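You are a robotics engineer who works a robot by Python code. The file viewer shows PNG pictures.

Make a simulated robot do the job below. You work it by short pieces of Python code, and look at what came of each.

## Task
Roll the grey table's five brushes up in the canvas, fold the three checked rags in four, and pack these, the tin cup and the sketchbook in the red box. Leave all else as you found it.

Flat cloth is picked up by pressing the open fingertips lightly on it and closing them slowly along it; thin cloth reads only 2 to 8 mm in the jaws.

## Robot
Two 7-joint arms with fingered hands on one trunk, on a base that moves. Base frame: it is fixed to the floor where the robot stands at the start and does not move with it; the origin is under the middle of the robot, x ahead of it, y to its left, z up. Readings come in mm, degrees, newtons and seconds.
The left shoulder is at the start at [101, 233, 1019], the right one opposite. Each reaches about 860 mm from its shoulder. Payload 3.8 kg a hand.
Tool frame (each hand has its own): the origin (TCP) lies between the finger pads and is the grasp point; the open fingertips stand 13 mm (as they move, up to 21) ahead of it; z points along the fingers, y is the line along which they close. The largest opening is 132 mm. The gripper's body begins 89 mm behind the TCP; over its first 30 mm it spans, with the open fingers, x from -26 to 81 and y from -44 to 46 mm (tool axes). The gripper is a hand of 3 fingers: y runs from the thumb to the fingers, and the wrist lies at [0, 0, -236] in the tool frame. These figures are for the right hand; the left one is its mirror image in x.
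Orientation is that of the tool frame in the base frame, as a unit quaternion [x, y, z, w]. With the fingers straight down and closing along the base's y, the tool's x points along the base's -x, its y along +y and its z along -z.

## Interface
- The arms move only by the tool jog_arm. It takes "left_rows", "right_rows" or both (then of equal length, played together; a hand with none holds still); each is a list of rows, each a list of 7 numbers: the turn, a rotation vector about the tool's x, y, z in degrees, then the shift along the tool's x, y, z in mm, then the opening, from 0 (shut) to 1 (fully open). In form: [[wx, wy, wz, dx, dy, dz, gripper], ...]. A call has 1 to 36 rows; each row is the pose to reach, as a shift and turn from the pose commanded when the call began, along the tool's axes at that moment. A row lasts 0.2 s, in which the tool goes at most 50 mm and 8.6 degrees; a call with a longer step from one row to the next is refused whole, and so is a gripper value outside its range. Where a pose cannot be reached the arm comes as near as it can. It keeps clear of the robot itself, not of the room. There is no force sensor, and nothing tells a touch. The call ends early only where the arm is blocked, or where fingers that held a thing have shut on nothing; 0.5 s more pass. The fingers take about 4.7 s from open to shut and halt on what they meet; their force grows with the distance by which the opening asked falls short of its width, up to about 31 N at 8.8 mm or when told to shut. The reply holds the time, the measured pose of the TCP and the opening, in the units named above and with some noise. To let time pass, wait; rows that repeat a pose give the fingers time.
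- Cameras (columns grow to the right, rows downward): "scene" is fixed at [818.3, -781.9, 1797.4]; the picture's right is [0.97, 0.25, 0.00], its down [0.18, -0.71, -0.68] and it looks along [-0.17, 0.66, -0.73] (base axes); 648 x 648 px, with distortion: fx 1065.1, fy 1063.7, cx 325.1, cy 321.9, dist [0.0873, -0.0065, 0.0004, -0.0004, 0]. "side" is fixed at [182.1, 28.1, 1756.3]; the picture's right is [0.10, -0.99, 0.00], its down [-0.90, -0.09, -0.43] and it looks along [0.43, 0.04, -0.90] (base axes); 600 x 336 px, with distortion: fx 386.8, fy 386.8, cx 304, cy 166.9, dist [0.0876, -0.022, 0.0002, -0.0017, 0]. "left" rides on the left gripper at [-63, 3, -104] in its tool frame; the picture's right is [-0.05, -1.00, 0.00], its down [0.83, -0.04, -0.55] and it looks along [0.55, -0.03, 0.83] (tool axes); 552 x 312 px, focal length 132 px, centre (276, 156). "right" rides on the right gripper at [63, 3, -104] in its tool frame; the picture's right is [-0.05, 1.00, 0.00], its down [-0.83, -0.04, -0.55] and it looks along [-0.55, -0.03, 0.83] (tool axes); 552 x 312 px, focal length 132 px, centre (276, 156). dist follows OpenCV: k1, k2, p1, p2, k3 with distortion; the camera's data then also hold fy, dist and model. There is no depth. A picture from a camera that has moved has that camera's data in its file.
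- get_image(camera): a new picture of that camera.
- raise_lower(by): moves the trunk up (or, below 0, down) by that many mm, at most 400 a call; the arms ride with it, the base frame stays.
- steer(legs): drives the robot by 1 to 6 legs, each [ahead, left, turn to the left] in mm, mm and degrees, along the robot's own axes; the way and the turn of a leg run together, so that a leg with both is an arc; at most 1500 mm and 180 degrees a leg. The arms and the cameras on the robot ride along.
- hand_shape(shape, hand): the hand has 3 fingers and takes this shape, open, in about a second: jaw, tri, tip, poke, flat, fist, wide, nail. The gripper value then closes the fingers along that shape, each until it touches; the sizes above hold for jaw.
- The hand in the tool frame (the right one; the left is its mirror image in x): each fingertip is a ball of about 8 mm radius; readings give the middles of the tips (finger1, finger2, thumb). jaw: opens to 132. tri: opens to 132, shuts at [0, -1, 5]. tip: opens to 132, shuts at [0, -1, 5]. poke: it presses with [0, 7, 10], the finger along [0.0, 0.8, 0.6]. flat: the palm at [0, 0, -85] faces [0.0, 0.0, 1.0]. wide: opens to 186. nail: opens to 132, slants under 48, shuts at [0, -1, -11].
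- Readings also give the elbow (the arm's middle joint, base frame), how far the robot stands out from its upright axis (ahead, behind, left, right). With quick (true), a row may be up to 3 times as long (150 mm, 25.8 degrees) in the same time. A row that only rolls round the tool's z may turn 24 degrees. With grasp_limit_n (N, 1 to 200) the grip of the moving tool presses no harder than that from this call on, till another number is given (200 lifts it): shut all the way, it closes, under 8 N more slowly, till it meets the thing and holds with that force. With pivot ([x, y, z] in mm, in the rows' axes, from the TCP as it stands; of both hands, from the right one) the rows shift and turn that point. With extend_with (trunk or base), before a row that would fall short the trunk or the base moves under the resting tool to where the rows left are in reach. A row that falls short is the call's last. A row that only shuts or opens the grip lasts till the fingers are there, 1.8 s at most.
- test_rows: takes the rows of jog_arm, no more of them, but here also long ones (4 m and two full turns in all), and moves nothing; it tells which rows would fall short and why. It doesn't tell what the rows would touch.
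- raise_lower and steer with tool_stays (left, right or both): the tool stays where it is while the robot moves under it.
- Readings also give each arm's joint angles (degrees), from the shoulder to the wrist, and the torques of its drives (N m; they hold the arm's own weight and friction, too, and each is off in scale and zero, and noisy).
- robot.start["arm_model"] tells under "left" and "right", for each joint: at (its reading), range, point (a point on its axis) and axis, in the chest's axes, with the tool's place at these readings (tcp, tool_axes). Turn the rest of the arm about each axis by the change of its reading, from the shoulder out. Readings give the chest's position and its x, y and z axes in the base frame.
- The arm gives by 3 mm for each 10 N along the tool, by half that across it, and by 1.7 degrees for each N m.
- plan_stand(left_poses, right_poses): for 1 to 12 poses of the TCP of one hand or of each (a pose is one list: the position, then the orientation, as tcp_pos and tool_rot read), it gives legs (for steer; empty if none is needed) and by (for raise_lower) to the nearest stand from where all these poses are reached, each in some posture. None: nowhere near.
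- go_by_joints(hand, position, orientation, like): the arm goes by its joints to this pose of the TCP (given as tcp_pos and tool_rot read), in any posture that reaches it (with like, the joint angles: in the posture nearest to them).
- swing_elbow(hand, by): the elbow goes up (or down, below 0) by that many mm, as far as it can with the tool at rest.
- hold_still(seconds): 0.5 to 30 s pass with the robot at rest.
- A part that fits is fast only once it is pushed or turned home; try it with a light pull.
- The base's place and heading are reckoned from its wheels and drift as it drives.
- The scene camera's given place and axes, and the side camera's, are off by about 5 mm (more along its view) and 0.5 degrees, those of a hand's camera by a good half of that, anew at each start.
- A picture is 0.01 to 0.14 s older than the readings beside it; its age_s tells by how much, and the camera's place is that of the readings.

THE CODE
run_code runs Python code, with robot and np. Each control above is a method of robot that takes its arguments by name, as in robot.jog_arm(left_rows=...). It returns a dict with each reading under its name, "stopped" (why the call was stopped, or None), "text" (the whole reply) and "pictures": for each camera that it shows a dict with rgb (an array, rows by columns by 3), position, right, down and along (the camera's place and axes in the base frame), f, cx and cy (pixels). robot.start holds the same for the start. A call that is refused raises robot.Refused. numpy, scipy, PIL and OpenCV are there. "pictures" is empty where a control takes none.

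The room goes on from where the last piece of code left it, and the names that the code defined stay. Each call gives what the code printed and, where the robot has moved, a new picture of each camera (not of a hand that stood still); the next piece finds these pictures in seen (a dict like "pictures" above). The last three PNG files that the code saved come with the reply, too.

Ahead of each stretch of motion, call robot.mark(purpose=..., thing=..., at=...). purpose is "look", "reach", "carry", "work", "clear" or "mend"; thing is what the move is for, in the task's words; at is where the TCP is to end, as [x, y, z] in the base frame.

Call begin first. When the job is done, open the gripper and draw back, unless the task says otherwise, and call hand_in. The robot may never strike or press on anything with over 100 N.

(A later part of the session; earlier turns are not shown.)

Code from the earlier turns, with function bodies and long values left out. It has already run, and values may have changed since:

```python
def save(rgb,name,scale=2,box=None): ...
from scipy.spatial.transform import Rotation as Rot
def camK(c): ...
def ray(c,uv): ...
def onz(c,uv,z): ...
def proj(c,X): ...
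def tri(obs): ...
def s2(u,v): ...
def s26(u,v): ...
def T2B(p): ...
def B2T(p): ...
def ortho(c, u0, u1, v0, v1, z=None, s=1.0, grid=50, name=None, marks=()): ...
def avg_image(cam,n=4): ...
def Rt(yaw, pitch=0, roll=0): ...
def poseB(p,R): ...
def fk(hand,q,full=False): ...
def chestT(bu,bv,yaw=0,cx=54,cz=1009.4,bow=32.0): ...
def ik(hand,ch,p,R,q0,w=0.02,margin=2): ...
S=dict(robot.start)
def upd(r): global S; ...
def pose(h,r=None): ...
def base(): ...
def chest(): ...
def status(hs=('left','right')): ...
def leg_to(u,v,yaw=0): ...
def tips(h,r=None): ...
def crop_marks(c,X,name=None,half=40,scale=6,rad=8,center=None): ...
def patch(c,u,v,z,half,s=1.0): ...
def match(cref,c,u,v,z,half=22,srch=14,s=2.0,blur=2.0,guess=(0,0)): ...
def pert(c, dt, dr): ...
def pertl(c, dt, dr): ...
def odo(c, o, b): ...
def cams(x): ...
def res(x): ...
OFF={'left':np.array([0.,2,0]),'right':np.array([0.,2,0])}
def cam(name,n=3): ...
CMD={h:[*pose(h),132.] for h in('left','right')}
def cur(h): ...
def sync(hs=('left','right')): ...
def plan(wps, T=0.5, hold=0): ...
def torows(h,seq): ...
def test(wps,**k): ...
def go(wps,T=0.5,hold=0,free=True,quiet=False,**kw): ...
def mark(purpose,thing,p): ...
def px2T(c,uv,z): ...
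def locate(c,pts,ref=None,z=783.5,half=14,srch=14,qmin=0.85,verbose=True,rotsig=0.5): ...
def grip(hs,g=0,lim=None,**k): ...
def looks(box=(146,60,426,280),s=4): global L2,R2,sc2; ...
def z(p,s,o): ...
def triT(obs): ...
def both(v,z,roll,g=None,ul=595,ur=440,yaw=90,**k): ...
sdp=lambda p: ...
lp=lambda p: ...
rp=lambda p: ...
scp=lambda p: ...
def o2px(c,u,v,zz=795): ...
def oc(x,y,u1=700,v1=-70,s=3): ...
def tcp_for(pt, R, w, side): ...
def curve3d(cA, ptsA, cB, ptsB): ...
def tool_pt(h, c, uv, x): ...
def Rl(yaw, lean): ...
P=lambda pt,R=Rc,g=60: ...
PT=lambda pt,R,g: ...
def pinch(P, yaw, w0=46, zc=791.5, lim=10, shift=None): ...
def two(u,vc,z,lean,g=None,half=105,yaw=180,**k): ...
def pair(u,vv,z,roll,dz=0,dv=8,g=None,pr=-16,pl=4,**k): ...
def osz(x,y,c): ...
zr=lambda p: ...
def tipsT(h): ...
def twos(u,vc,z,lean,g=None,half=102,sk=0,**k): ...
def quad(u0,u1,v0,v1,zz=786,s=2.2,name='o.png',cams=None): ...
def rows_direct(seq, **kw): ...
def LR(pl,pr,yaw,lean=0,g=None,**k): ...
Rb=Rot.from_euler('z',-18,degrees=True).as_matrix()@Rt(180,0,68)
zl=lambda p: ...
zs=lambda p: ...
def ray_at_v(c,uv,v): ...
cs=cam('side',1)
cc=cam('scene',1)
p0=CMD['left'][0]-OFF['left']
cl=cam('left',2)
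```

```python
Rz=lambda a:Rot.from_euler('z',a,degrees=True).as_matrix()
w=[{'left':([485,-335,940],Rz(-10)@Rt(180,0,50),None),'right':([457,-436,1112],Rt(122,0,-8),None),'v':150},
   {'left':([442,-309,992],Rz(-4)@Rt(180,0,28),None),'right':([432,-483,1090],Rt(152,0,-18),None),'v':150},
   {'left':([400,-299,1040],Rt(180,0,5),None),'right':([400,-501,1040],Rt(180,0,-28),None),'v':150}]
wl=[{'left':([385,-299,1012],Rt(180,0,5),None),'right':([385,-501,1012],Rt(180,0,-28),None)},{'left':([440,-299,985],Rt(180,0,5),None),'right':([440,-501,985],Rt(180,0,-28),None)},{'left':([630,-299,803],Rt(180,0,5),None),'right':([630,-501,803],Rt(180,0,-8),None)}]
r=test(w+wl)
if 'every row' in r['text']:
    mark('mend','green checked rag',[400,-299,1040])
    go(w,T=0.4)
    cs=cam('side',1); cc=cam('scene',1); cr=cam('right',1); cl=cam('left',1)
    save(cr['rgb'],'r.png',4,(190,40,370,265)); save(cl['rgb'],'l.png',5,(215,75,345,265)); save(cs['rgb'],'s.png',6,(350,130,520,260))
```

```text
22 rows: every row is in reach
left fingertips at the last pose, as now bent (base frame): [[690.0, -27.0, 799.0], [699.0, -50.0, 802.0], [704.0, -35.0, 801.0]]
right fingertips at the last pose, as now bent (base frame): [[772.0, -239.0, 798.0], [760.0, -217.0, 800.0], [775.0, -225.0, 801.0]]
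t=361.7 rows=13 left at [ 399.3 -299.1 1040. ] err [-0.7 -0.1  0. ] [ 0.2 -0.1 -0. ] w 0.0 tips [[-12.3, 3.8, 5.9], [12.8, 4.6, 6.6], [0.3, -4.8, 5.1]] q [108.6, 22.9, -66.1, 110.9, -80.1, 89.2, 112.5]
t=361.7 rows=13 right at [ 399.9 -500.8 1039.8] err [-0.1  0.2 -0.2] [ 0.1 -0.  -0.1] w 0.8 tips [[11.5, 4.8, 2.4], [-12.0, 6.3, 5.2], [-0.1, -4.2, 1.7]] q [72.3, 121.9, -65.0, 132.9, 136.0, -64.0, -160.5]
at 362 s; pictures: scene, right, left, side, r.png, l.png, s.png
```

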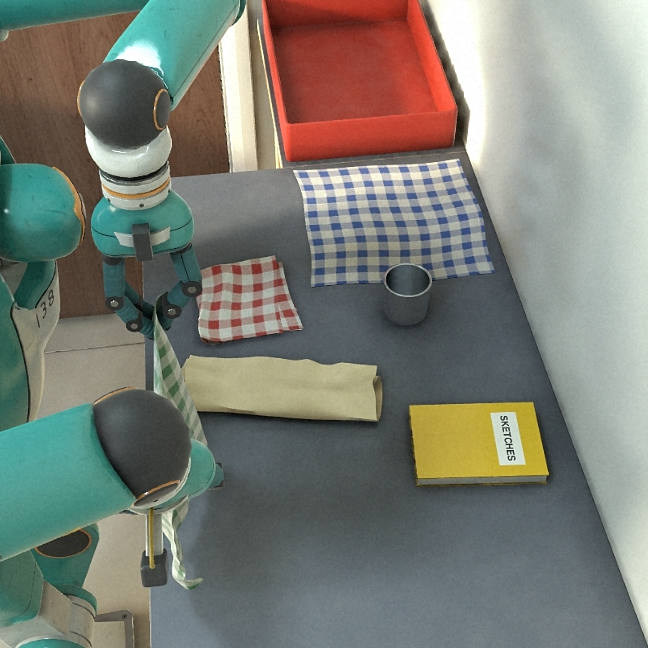

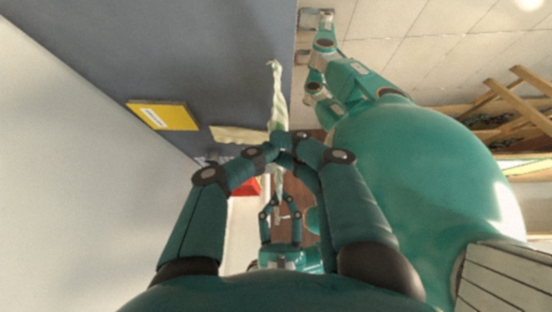

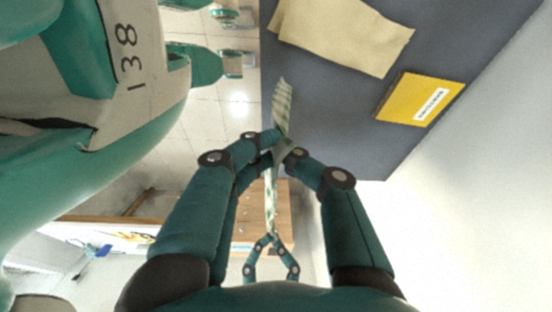

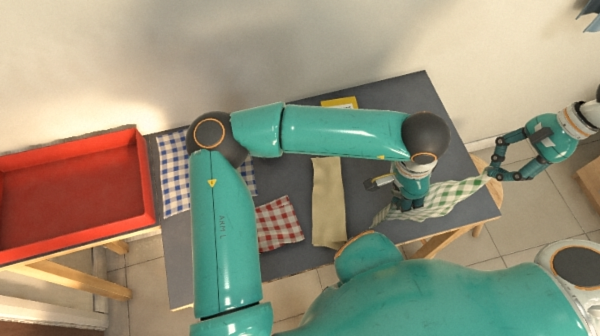

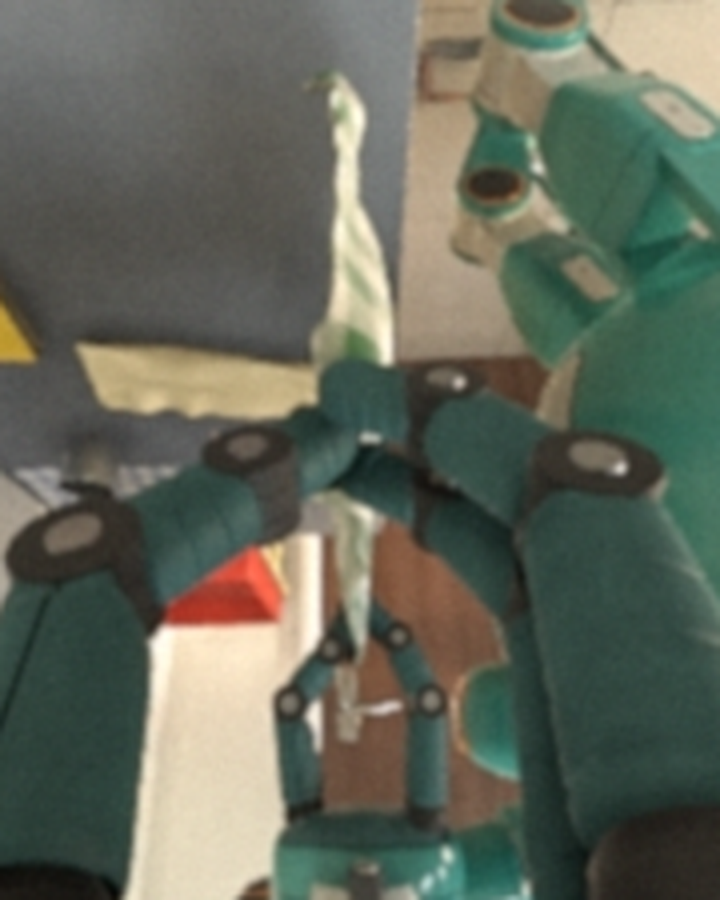

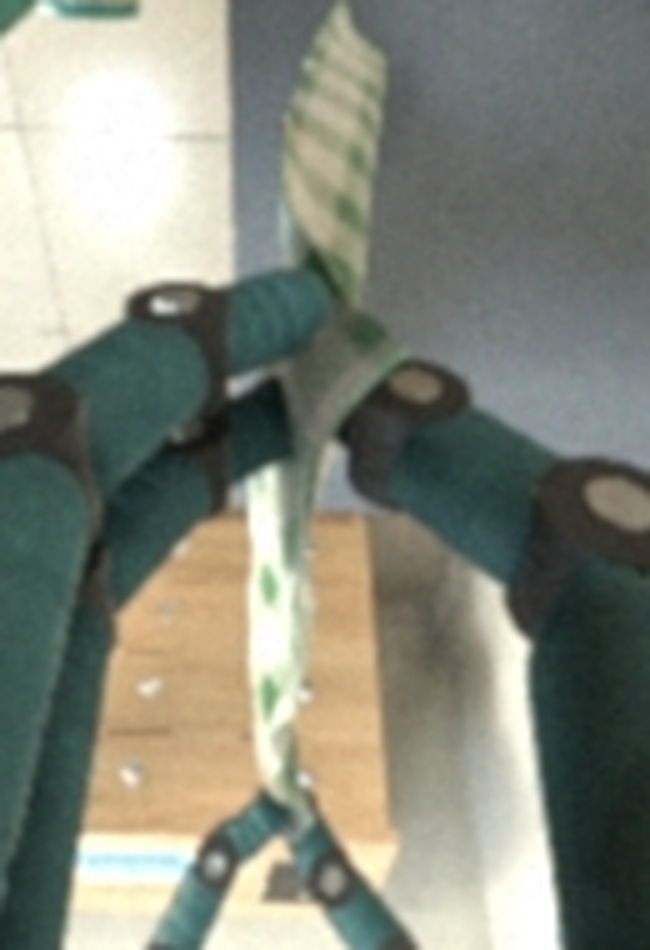

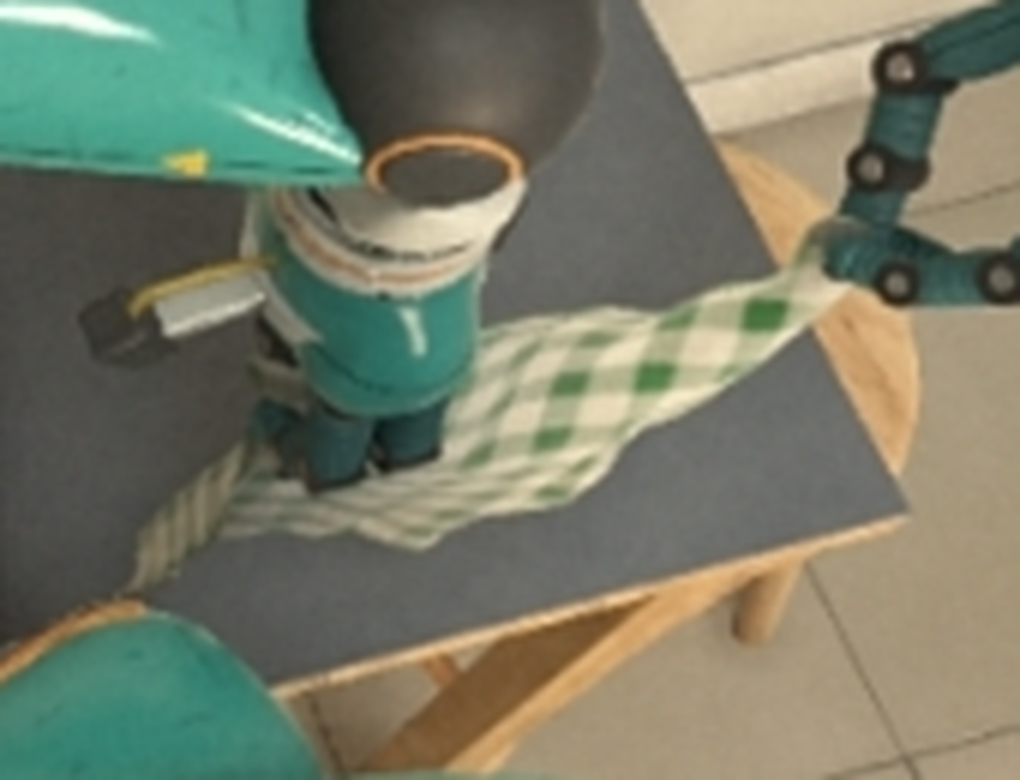

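```python
cs=cam('side',1); cc=cam('scene',1); cr=cam('right',1); cl=cam('left',1)
save(cc['rgb'],'sc.png',8,(140,490,230,610)); save(cl['rgb'],'l.png',8,(255,55,315,150))
print('BL',triT([(cs,z((130,590),6,(350,130))),(cl,z((342,3),5,(215,75)))]))
print('BR',triT([(cc,(203,580)),(cr,z((307,88),4,(190,40)))]),triT([(cc,(187,588)),(cr,z((335,72),4,(190,40)))]))
def hang(u,zz,rr=-28,dz=0,lean=0,g=None,vl=-305,vr=-507,**k):
    Ry=Rot.from_euler('y',-lean,degrees=True).as_matrix()
    return {'left':([u,vl,zz+dz],Ry@Rt(180,0,5),g),'right':([u,vr,zz],Ry@Rt(180,0,rr),g),**k}
wl=[hang(645,1045,v=170),hang(640,1020,v=80),hang(600,1000,v=90),hang(560,968,v=110),hang(480,888,-20,v=120),hang(402,806,-10,lean=6,v=110)]
r=test(wl)
```

```text
BL (array([ 406.4, -272.9,  816.2]), [5.9, 5.9])
BR (array([ 414.1, -478.2,  842. ]), [0.7, 0.7]) (array([ 400. , -491.8,  856.8]), [0.8, 0.8])
26 rows: every row is in reach
left fingertips at the last pose, as now bent (base frame): [[482.0, -118.0, 802.0], [490.0, -141.0, 804.0], [495.0, -126.0, 805.0]]
right fingertips at the last pose, as now bent (base frame): [[564.0, -329.0, 801.0], [552.0, -308.0, 802.0], [566.0, -316.0, 804.0]]
at 363 s; pictures: scene, side, sc.png, l.png
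```

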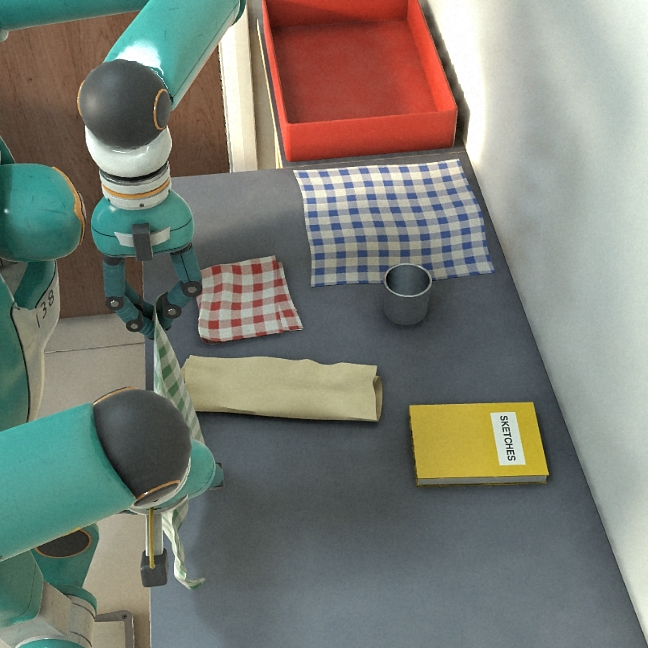

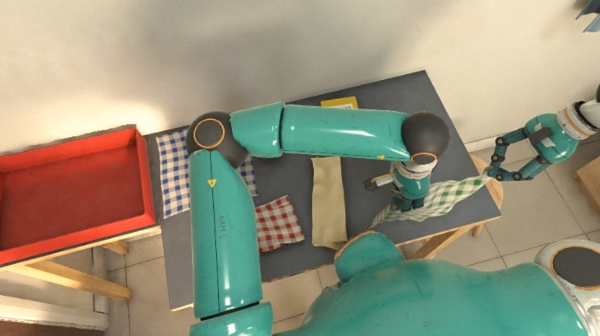

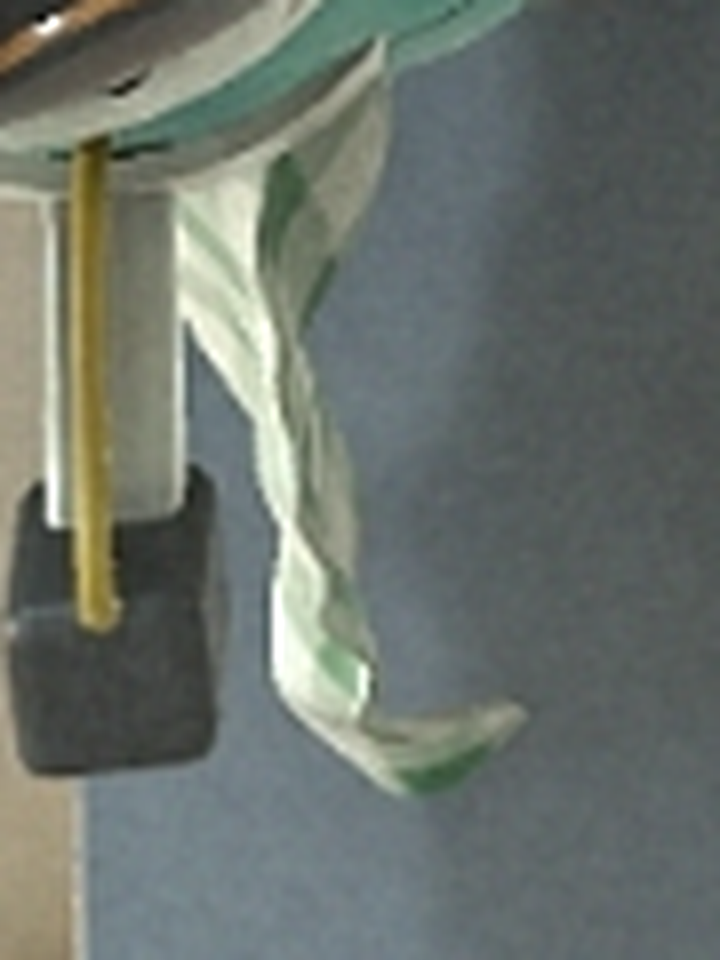

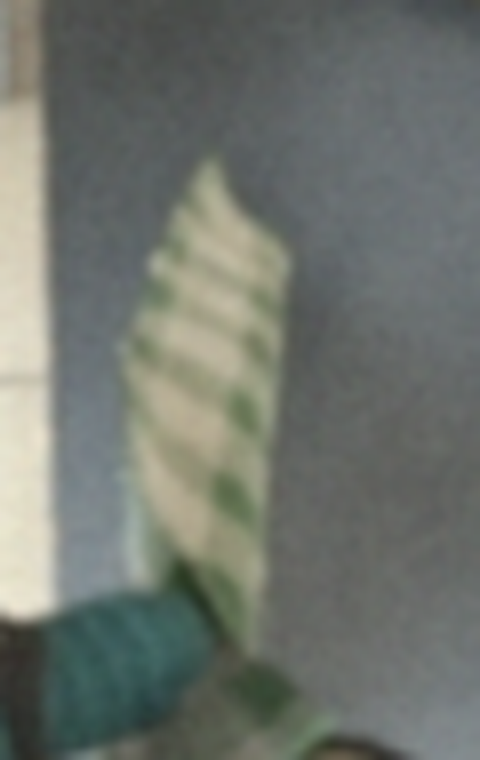

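```python
kk=dict(vl=-320,vr=-522)
wl=[hang(645,1040,dz=8,v=170,**kk),hang(640,1010,dz=10,v=80,**kk),hang(598,990,dz=10,v=90,**kk),hang(560,960,dz=8,v=110,**kk),hang(480,884,-20,dz=4,v=120,**kk),hang(402,806,-10,lean=6,v=110,**kk)]
r=test(wl)
if 'every row' in r['text']:
    mark('mend','green checked rag',[402,-320,806])
    go(wl,T=0.4)
    cs=cam('side',3); cc=cam('scene',3); cr=cam('right',3); cl=cam('left',3)
    quad(350,670,-570,-260,s=2.0)
```

```text
27 rows: every row is in reach
left fingertips at the last pose, as now bent (base frame): [[488.0, -132.0, 802.0], [496.0, -155.0, 804.0], [500.0, -140.0, 805.0]]
right fingertips at the last pose, as now bent (base frame): [[569.0, -343.0, 801.0], [557.0, -322.0, 803.0], [572.0, -329.0, 805.0]]
t=368.9 rows=26 left at [ 401.8 -320.8  806.1] err [-0.2 -0.8  0.1] [-0.2 -0.   0.2] w 0.0 tips [[-12.3, 3.8, 5.9], [12.8, 4.6, 6.6], [0.3, -4.8, 5.1]] q [89.6, 10.5, -90.4, 105.0, -113.9, 75.7, 117.4]
t=368.9 rows=26 right at [ 401.7 -522.1  806. ] err [-0.3 -0.1  0. ] [-0.2  0.   0.2] w 0.8 tips [[11.5, 4.8, 2.4], [-12.0, 6.3, 5.2], [-0.1, -4.2, 1.7]] q [50.7, 98.3, -79.0, 135.7, 67.1, -44.1, -123.5]
at 369 s; pictures: scene, right, left, side, o.png
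```

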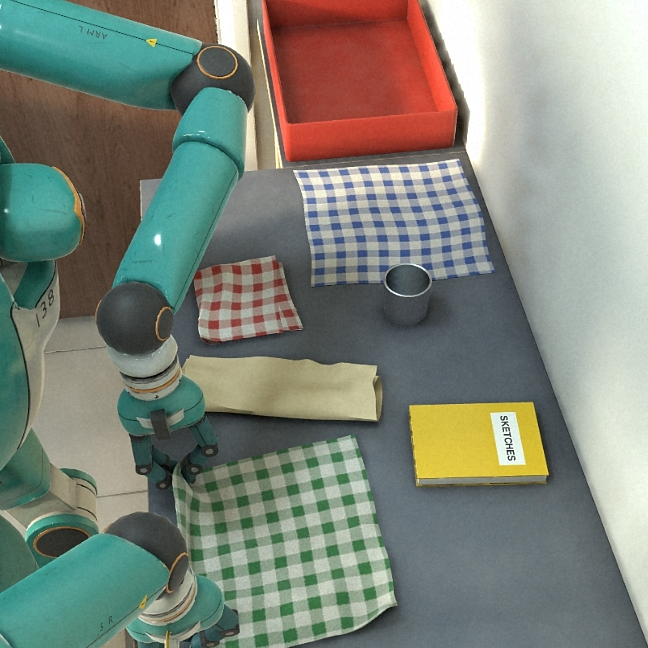

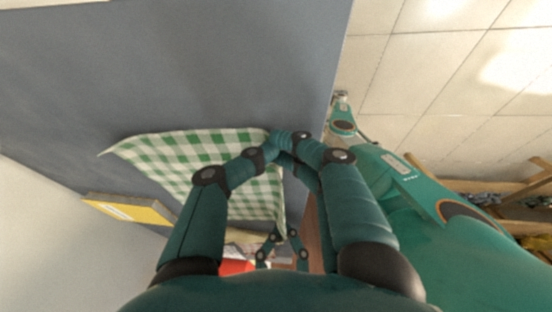

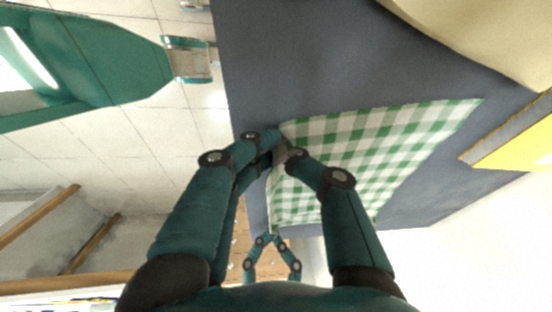

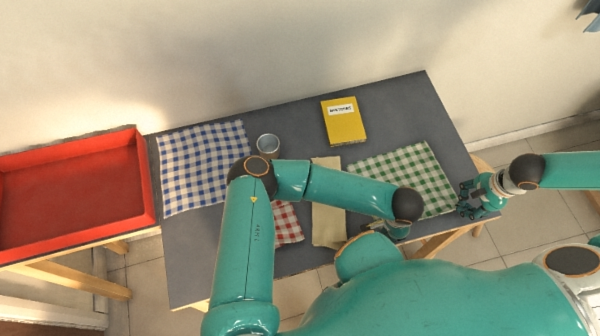

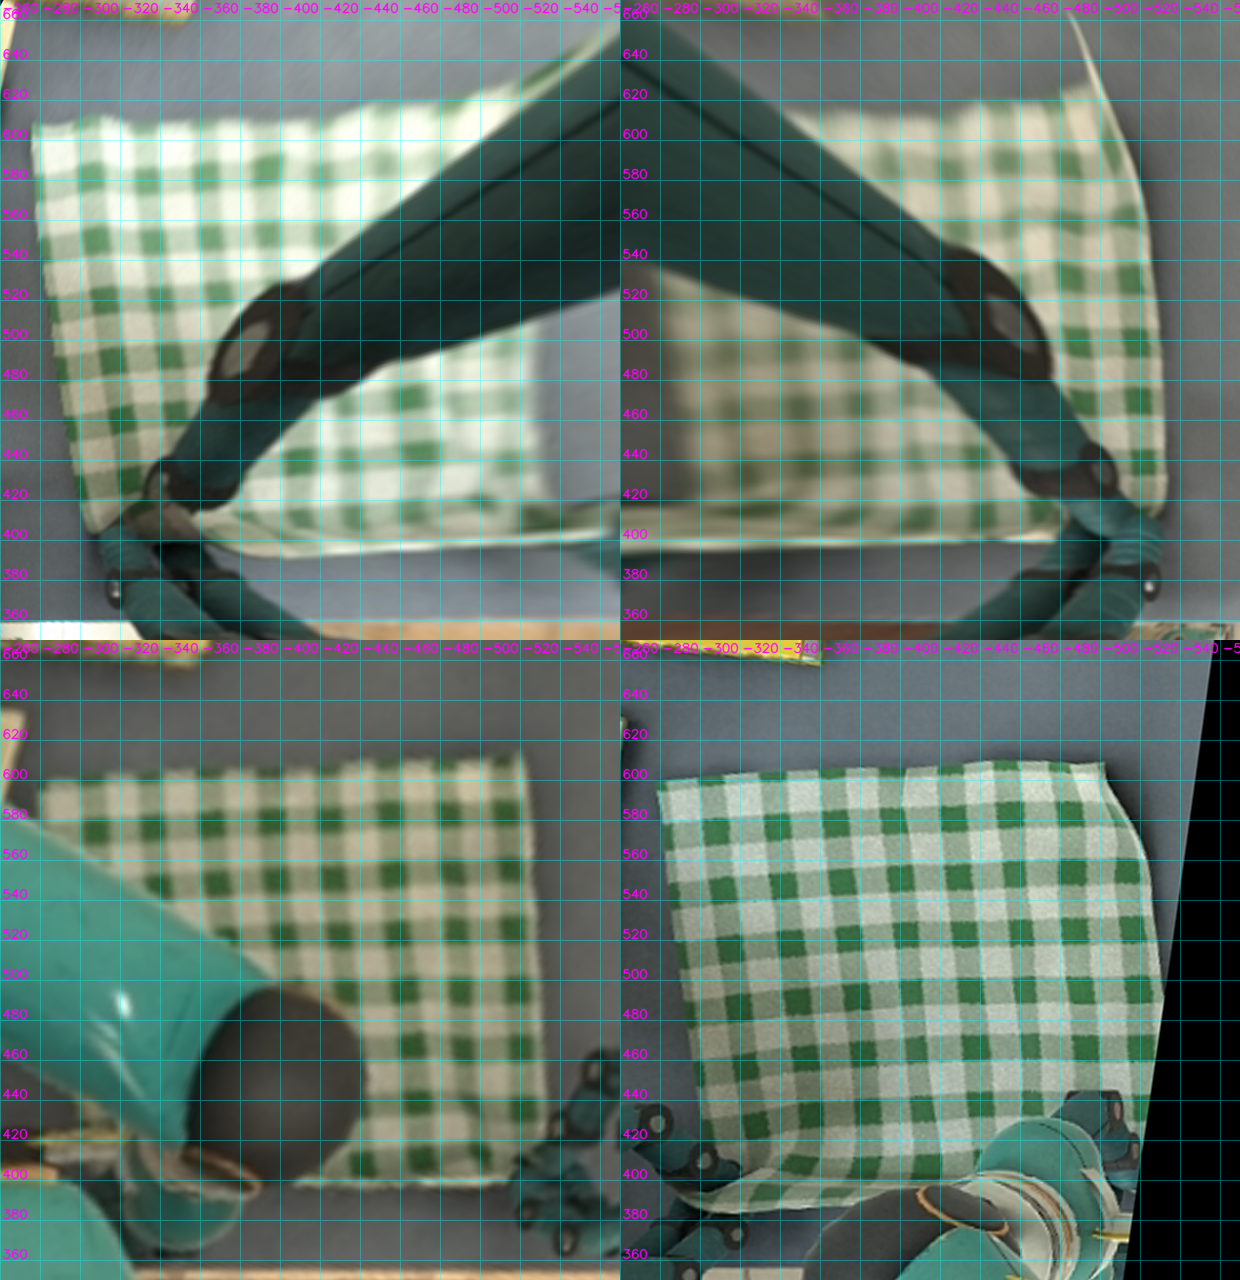

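```python
mark('clear','green checked rag',[482,-312,835])
for h in('left','right'): CMD[h][2]=float(S[h+'_grip_width'])
w=[hang(388,806,-6,lean=6,g=24,t=0.85,**kk),hang(368,812,-3,lean=3,g=34,t=0.4,**kk),hang(372,845,0,lean=0,g=42,v=110,**kk),
   {'left':([478,-314,838],Rl(186,-1.5),46),'right':([488,-509,838],Rl(184,-1.5),46),'v':150}]
r=test(w)
if 'every row' in r['text']:
    go(w,T=0.3)
    cs=cam('side',3); cc=cam('scene',3); cr=cam('right',3); cl=cam('left',3)
    quad(350,670,-570,-260,s=2.0,zz=785)
```

```text
14 rows: every row is in reach
left fingertips at the last pose, as now bent (base frame): [[554.0, -99.0, 835.0], [564.0, -121.0, 835.0], [567.0, -105.0, 836.0]]
right fingertips at the last pose, as now bent (base frame): [[645.0, -300.0, 835.0], [632.0, -279.0, 833.0], [647.0, -285.0, 836.0]]
t=372.0 rows=13 left at [ 477.8 -314.4  838.1] err [-0.2 -0.4  0.1] [-0.1 -0.1 -0.1] w 43.9 tips [[-12.3, 29.5, 5.7], [12.4, 31.0, 4.9], [0.4, -30.7, 4.3]] q [91.3, 12.6, -83.0, 87.9, -97.9, 80.0, 100.7]
t=372.0 rows=13 right at [ 488.3 -509.2  838.2] err [ 0.3 -0.2  0.2] [ 0.2 -0.1 -0.2] w 44.3 tips [[11.6, 29.8, 4.9], [-11.2, 29.5, 5.8], [0.0, -32.0, 3.9]] q [66.1, 82.0, -75.4, 120.9, 81.2, -70.4, -129.0]
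at 372 s; pictures: scene, right, left, side, o.png
```

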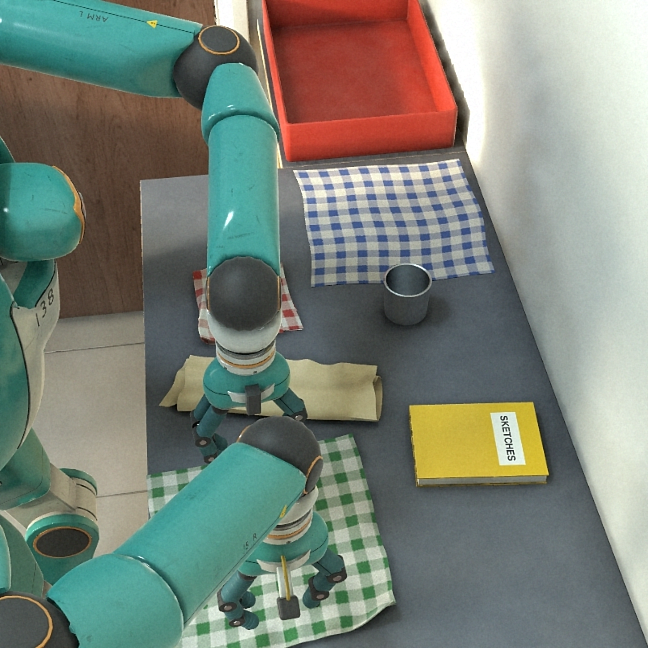

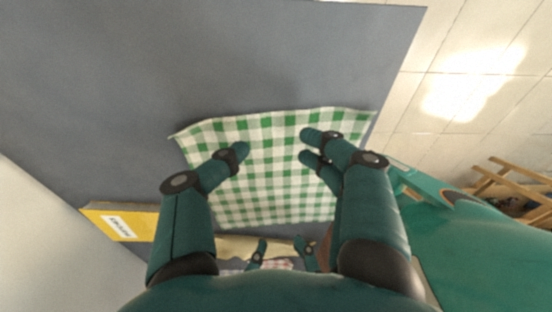

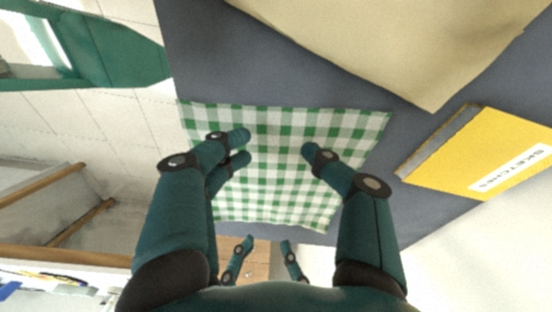

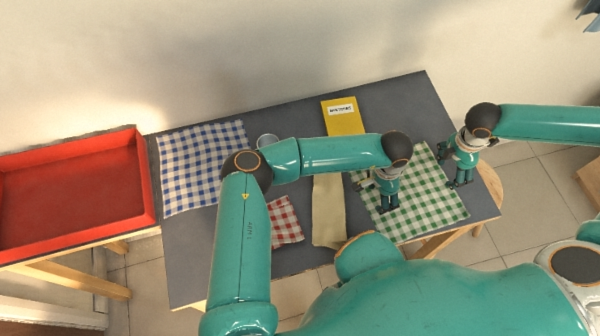

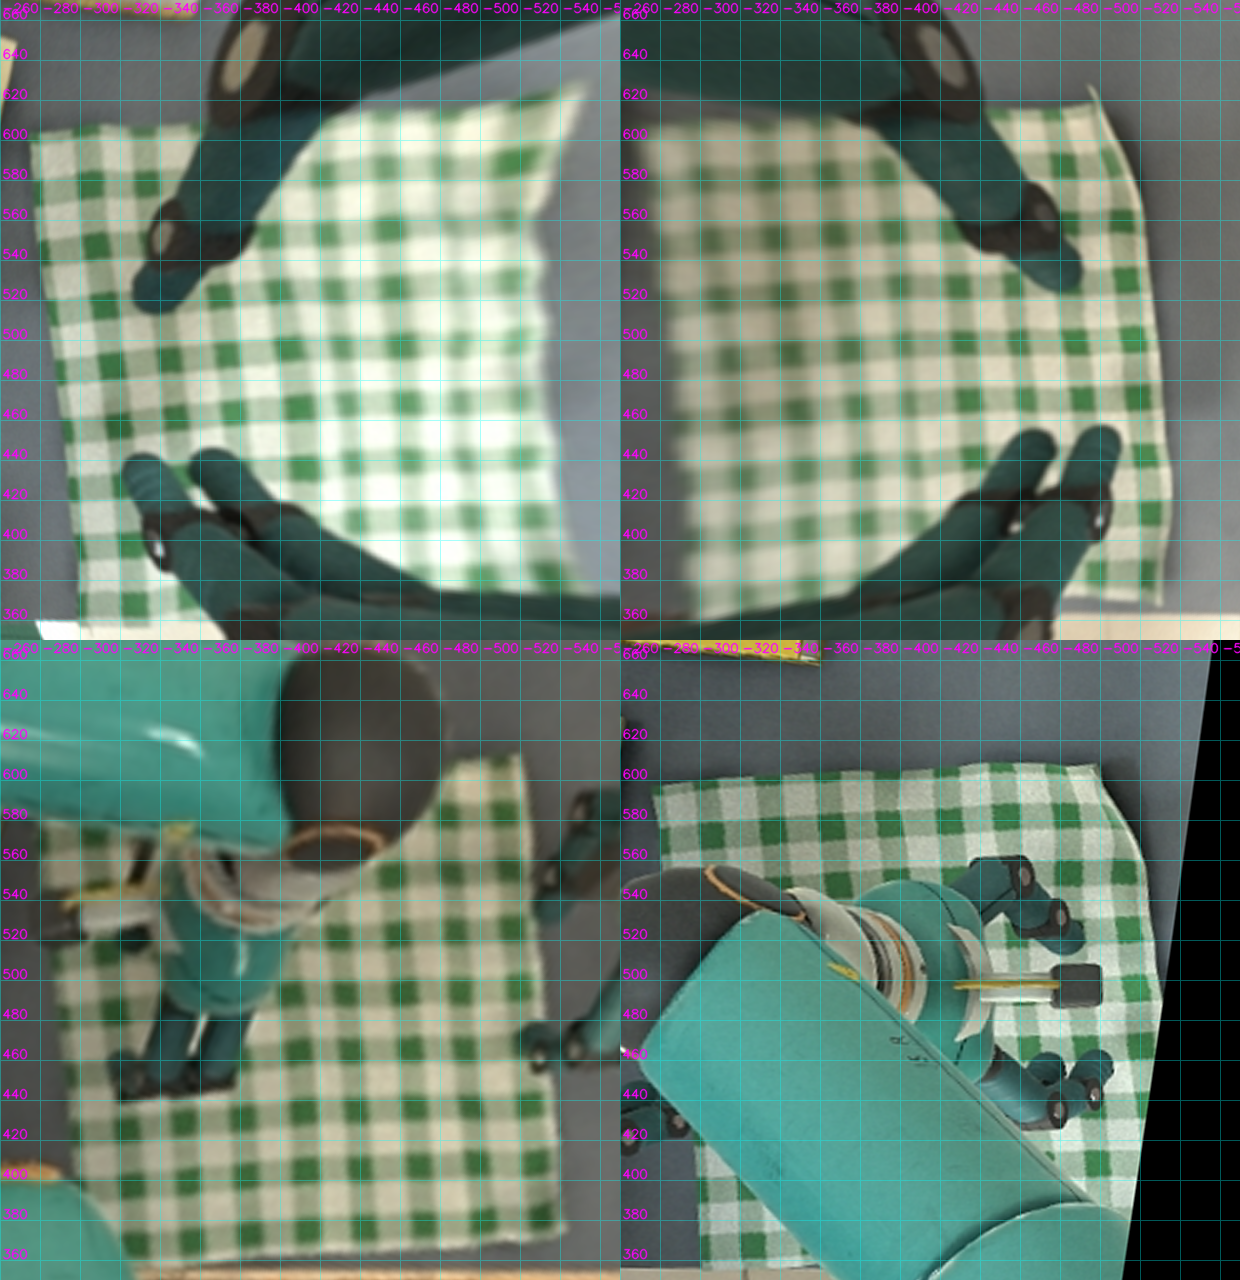

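```python
mark('reach','green checked rag',[482,-310,792])
go([{'left':([482,-310,804],Rl(185,-1.5),46),'right':([491,-508,804],Rl(185,-1.5),46),'v':110}],T=0.2,quiet=True)
r=pinch({'left':(482,-310),'right':(491,-508)},185,w0=46)
if min(S['left_grip_width'],S['right_grip_width'])>3:
    mark('work','green checked rag',[585,-305,925])
    vc=-404; hh=99.5
    go([twos(492,-408,850,-2,half=hh,sk=-3,v=130),twos(545,vc,915,0,half=hh,v=140),twos(590,vc,925,2,half=hh,v=120)],T=0.4)
cs=cam('side',1); cc=cam('scene',1); cr=cam('right',1); cl=cam('left',1)
save(cr['rgb'],'r.png',6,(215,75,345,255)); save(cl['rgb'],'l.png',6,(215,75,345,255)); save(cc['rgb'],'sc.png',5,(310,480,440,648))
```

```text
t=374.0 rows=3 left at [ 481.2 -310.5  795. ] err [-0.8 -0.5  3.5] [-0.1 -0.6  0.1] w 45.0 tips [[-11.9, 30.2, 4.2], [12.4, 31.0, 4.9], [0.4, -30.7, 4.3]] q [87.6, 11.1, -86.4, 84.6, -101.4, 76.4, 98.3]
t=374.0 rows=3 right at [ 491.6 -507.7  794.7] err [0.6 0.3 3.2] [-0.  -0.5  0.1] w 44.5 tips [[12.5, 31.2, 4.9], [-11.2, 29.5, 5.8], [-0.3, -30.5, 4.1]] q [62.4, 77.6, -77.4, 117.0, 75.6, -67.1, -129.4]
t=376.0 rows=7 left at [ 482.3 -310.1  793. ] err [ 0.3 -0.1  1.5] [-0.1 -0.1  0. ] w 12.3 tips [[-11.7, 10.3, 2.7], [12.5, 11.0, 4.2], [-0.3, -10.0, 2.5]] q [87.0, 11.0, -85.5, 82.4, -99.1, 76.7, 95.4]
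t=376.0 rows=7 right at [ 490.3 -507.9  792.7] err [-0.7  0.1  1.2] [ 0.1  0.2 -0.1] w 12.3 tips [[11.8, 9.7, 2.6], [-12.1, 10.1, 2.7], [0.0, -9.0, 1.4]] q [63.0, 76.5, -77.5, 114.9, 78.5, -68.7, -131.3]
t=376.9 rows=1 left at [ 482.5 -310.2  793. ] err [ 0.5 -0.2  1.5] [-0.1  0.1  0. ] w 8.4 tips [[-11.9, 6.1, 2.8], [11.6, 8.4, 3.2], [0.7, -7.6, 1.9]] q [87.0, 11.0, -85.5, 82.4, -99.1, 76.7, 95.3]
t=376.9 rows=1 right at [ 490.4 -507.9  792.6] err [-0.6  0.1  1.1] [ 0.1  0.2 -0.1] w 8.2 tips [[11.9, 7.7, 3.2], [-12.1, 7.0, 3.5], [0.6, -6.4, 1.7]] q [63.0, 76.5, -77.5, 114.9, 78.5, -68.7, -131.3]
t=379.2 rows=9 left at [ 590.  -304.1  925. ] err [0.  0.4 0. ] [ 0.  -0.1  0.1] w 2.7 tips [[-12.8, 5.6, 3.5], [12.0, 5.8, 4.3], [0.3, -7.8, 3.2]] q [99.7, 15.0, -77.2, 71.4, -91.5, 85.4, 77.4]
t=379.2 rows=9 right at [ 589.9 -503.9  925.2] err [-0.1 -0.4  0.2] [-0.   0.2  0. ] w 5.3 tips [[12.2, 7.5, 3.2], [-12.1, 6.4, 4.2], [-0.3, -5.9, 2.2]] q [78.0, 76.0, -70.1, 104.9, 90.4, -80.7, -134.3]
at 380 s; pictures: scene, right, left, side, r.png, l.png, sc.png
```

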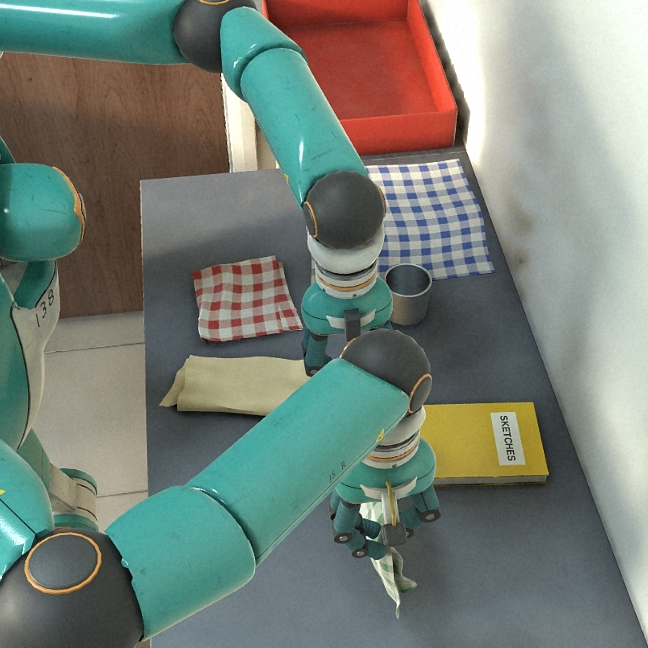

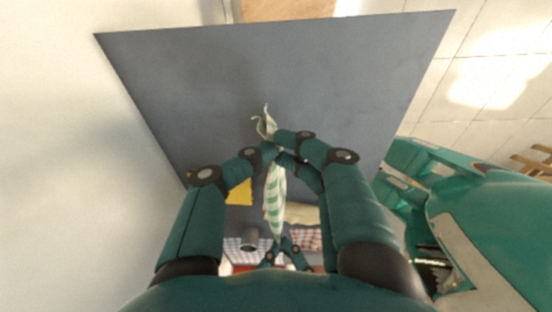

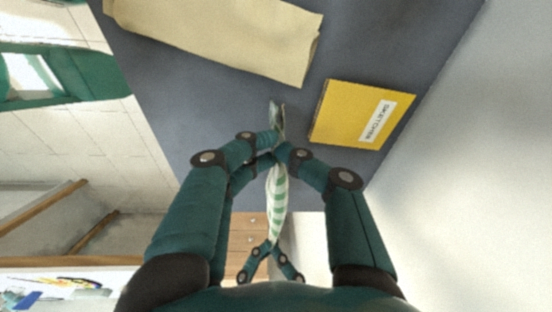

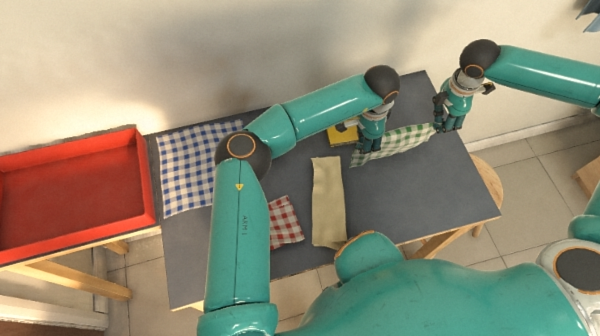

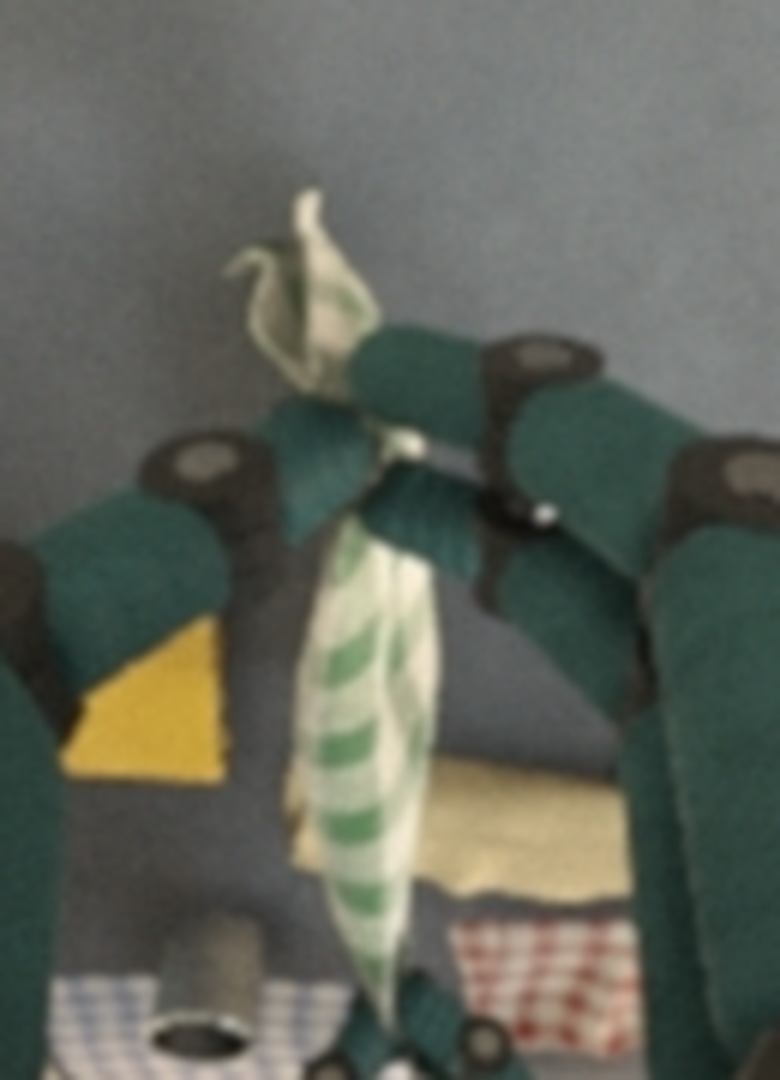

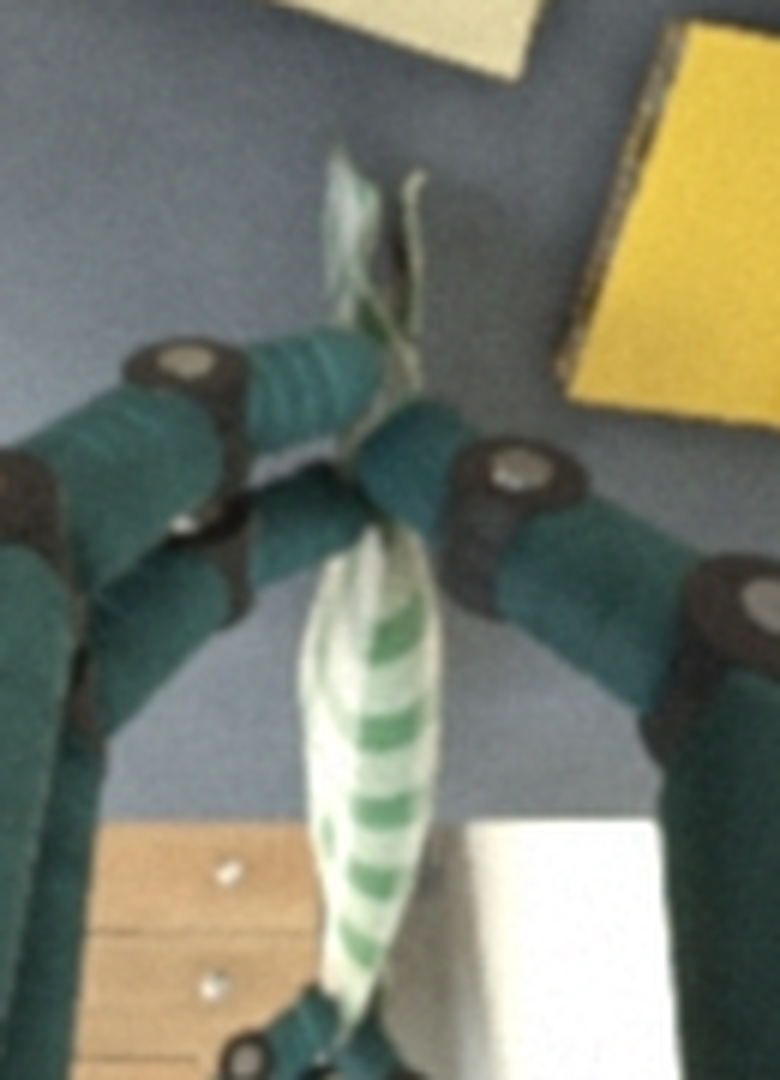

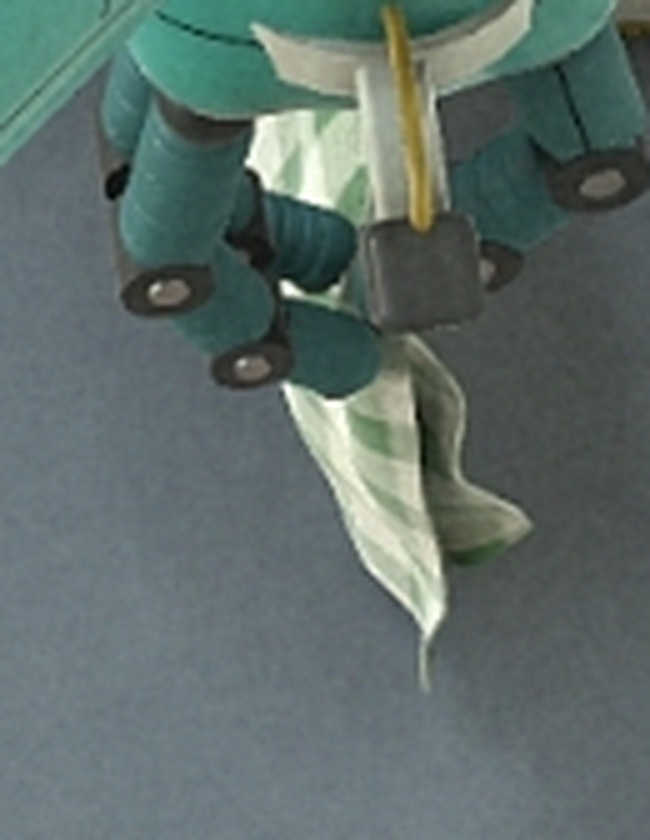

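```python
print(triT([(cc,z((427,690),5,(310,480))),(cr,z((312,190),6,(215,75)))]),triT([(cc,z((530,527),5,(310,480))),(cr,z((226,270),6,(215,75)))]))
mark('work','green checked rag',[442,-305,802])
w=[twos(596,vc,903,4,half=hh,v=70),twos(560,vc,884,9,half=hh,v=85),twos(528,vc,866,12,half=hh,v=85),twos(474,vc,822,17,half=hh,v=90),twos(444,vc,803,19,half=hh,v=70)]
r=test(w)
if 'every row' in r['text']:
    go(w,T=0.3)
    cs=cam('side',3); cc=cam('scene',3); cr=cam('right',3); cl=cam('left',3)
    quad(380,600,-560,-250)
    save(cr['rgb'],'r.png',2); save(cl['rgb'],'l.png',2)
```

```text
(array([ 609.6, -507.6,  769.9]), [3.3, 3.3]) (array([ 628.7, -502.1,  824.6]), [2.8, 2.8])
15 rows: every row is in reach
left fingertips at the last pose, as now bent (base frame): [[519.0, -102.0, 800.0], [528.0, -124.0, 800.0], [535.0, -109.0, 806.0]]
right fingertips at the last pose, as now bent (base frame): [[600.0, -311.0, 798.0], [591.0, -289.0, 797.0], [606.0, -296.0, 803.0]]
t=383.1 rows=14 left at [ 444.4 -304.7  803.2] err [ 0.4 -0.2  0.2] [-0.   0.1 -0. ] w 2.7 tips [[-12.8, 5.6, 3.5], [12.0, 5.8, 4.3], [0.3, -7.8, 3.2]] q [92.5, 8.2, -94.9, 103.8, -121.7, 82.2, 121.7]
t=383.1 rows=14 right at [ 444.1 -504.1  802.8] err [ 0.1 -0.6 -0.2] [ 0.   0.2 -0.1] w 5.3 tips [[12.2, 7.5, 3.2], [-12.1, 6.4, 4.2], [-0.3, -5.9, 2.2]] q [49.1, 88.1, -76.8, 140.3, 37.9, -59.8, -99.1]
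at 383 s; pictures: scene, right, left, side, o.png, r.png, l.png
```

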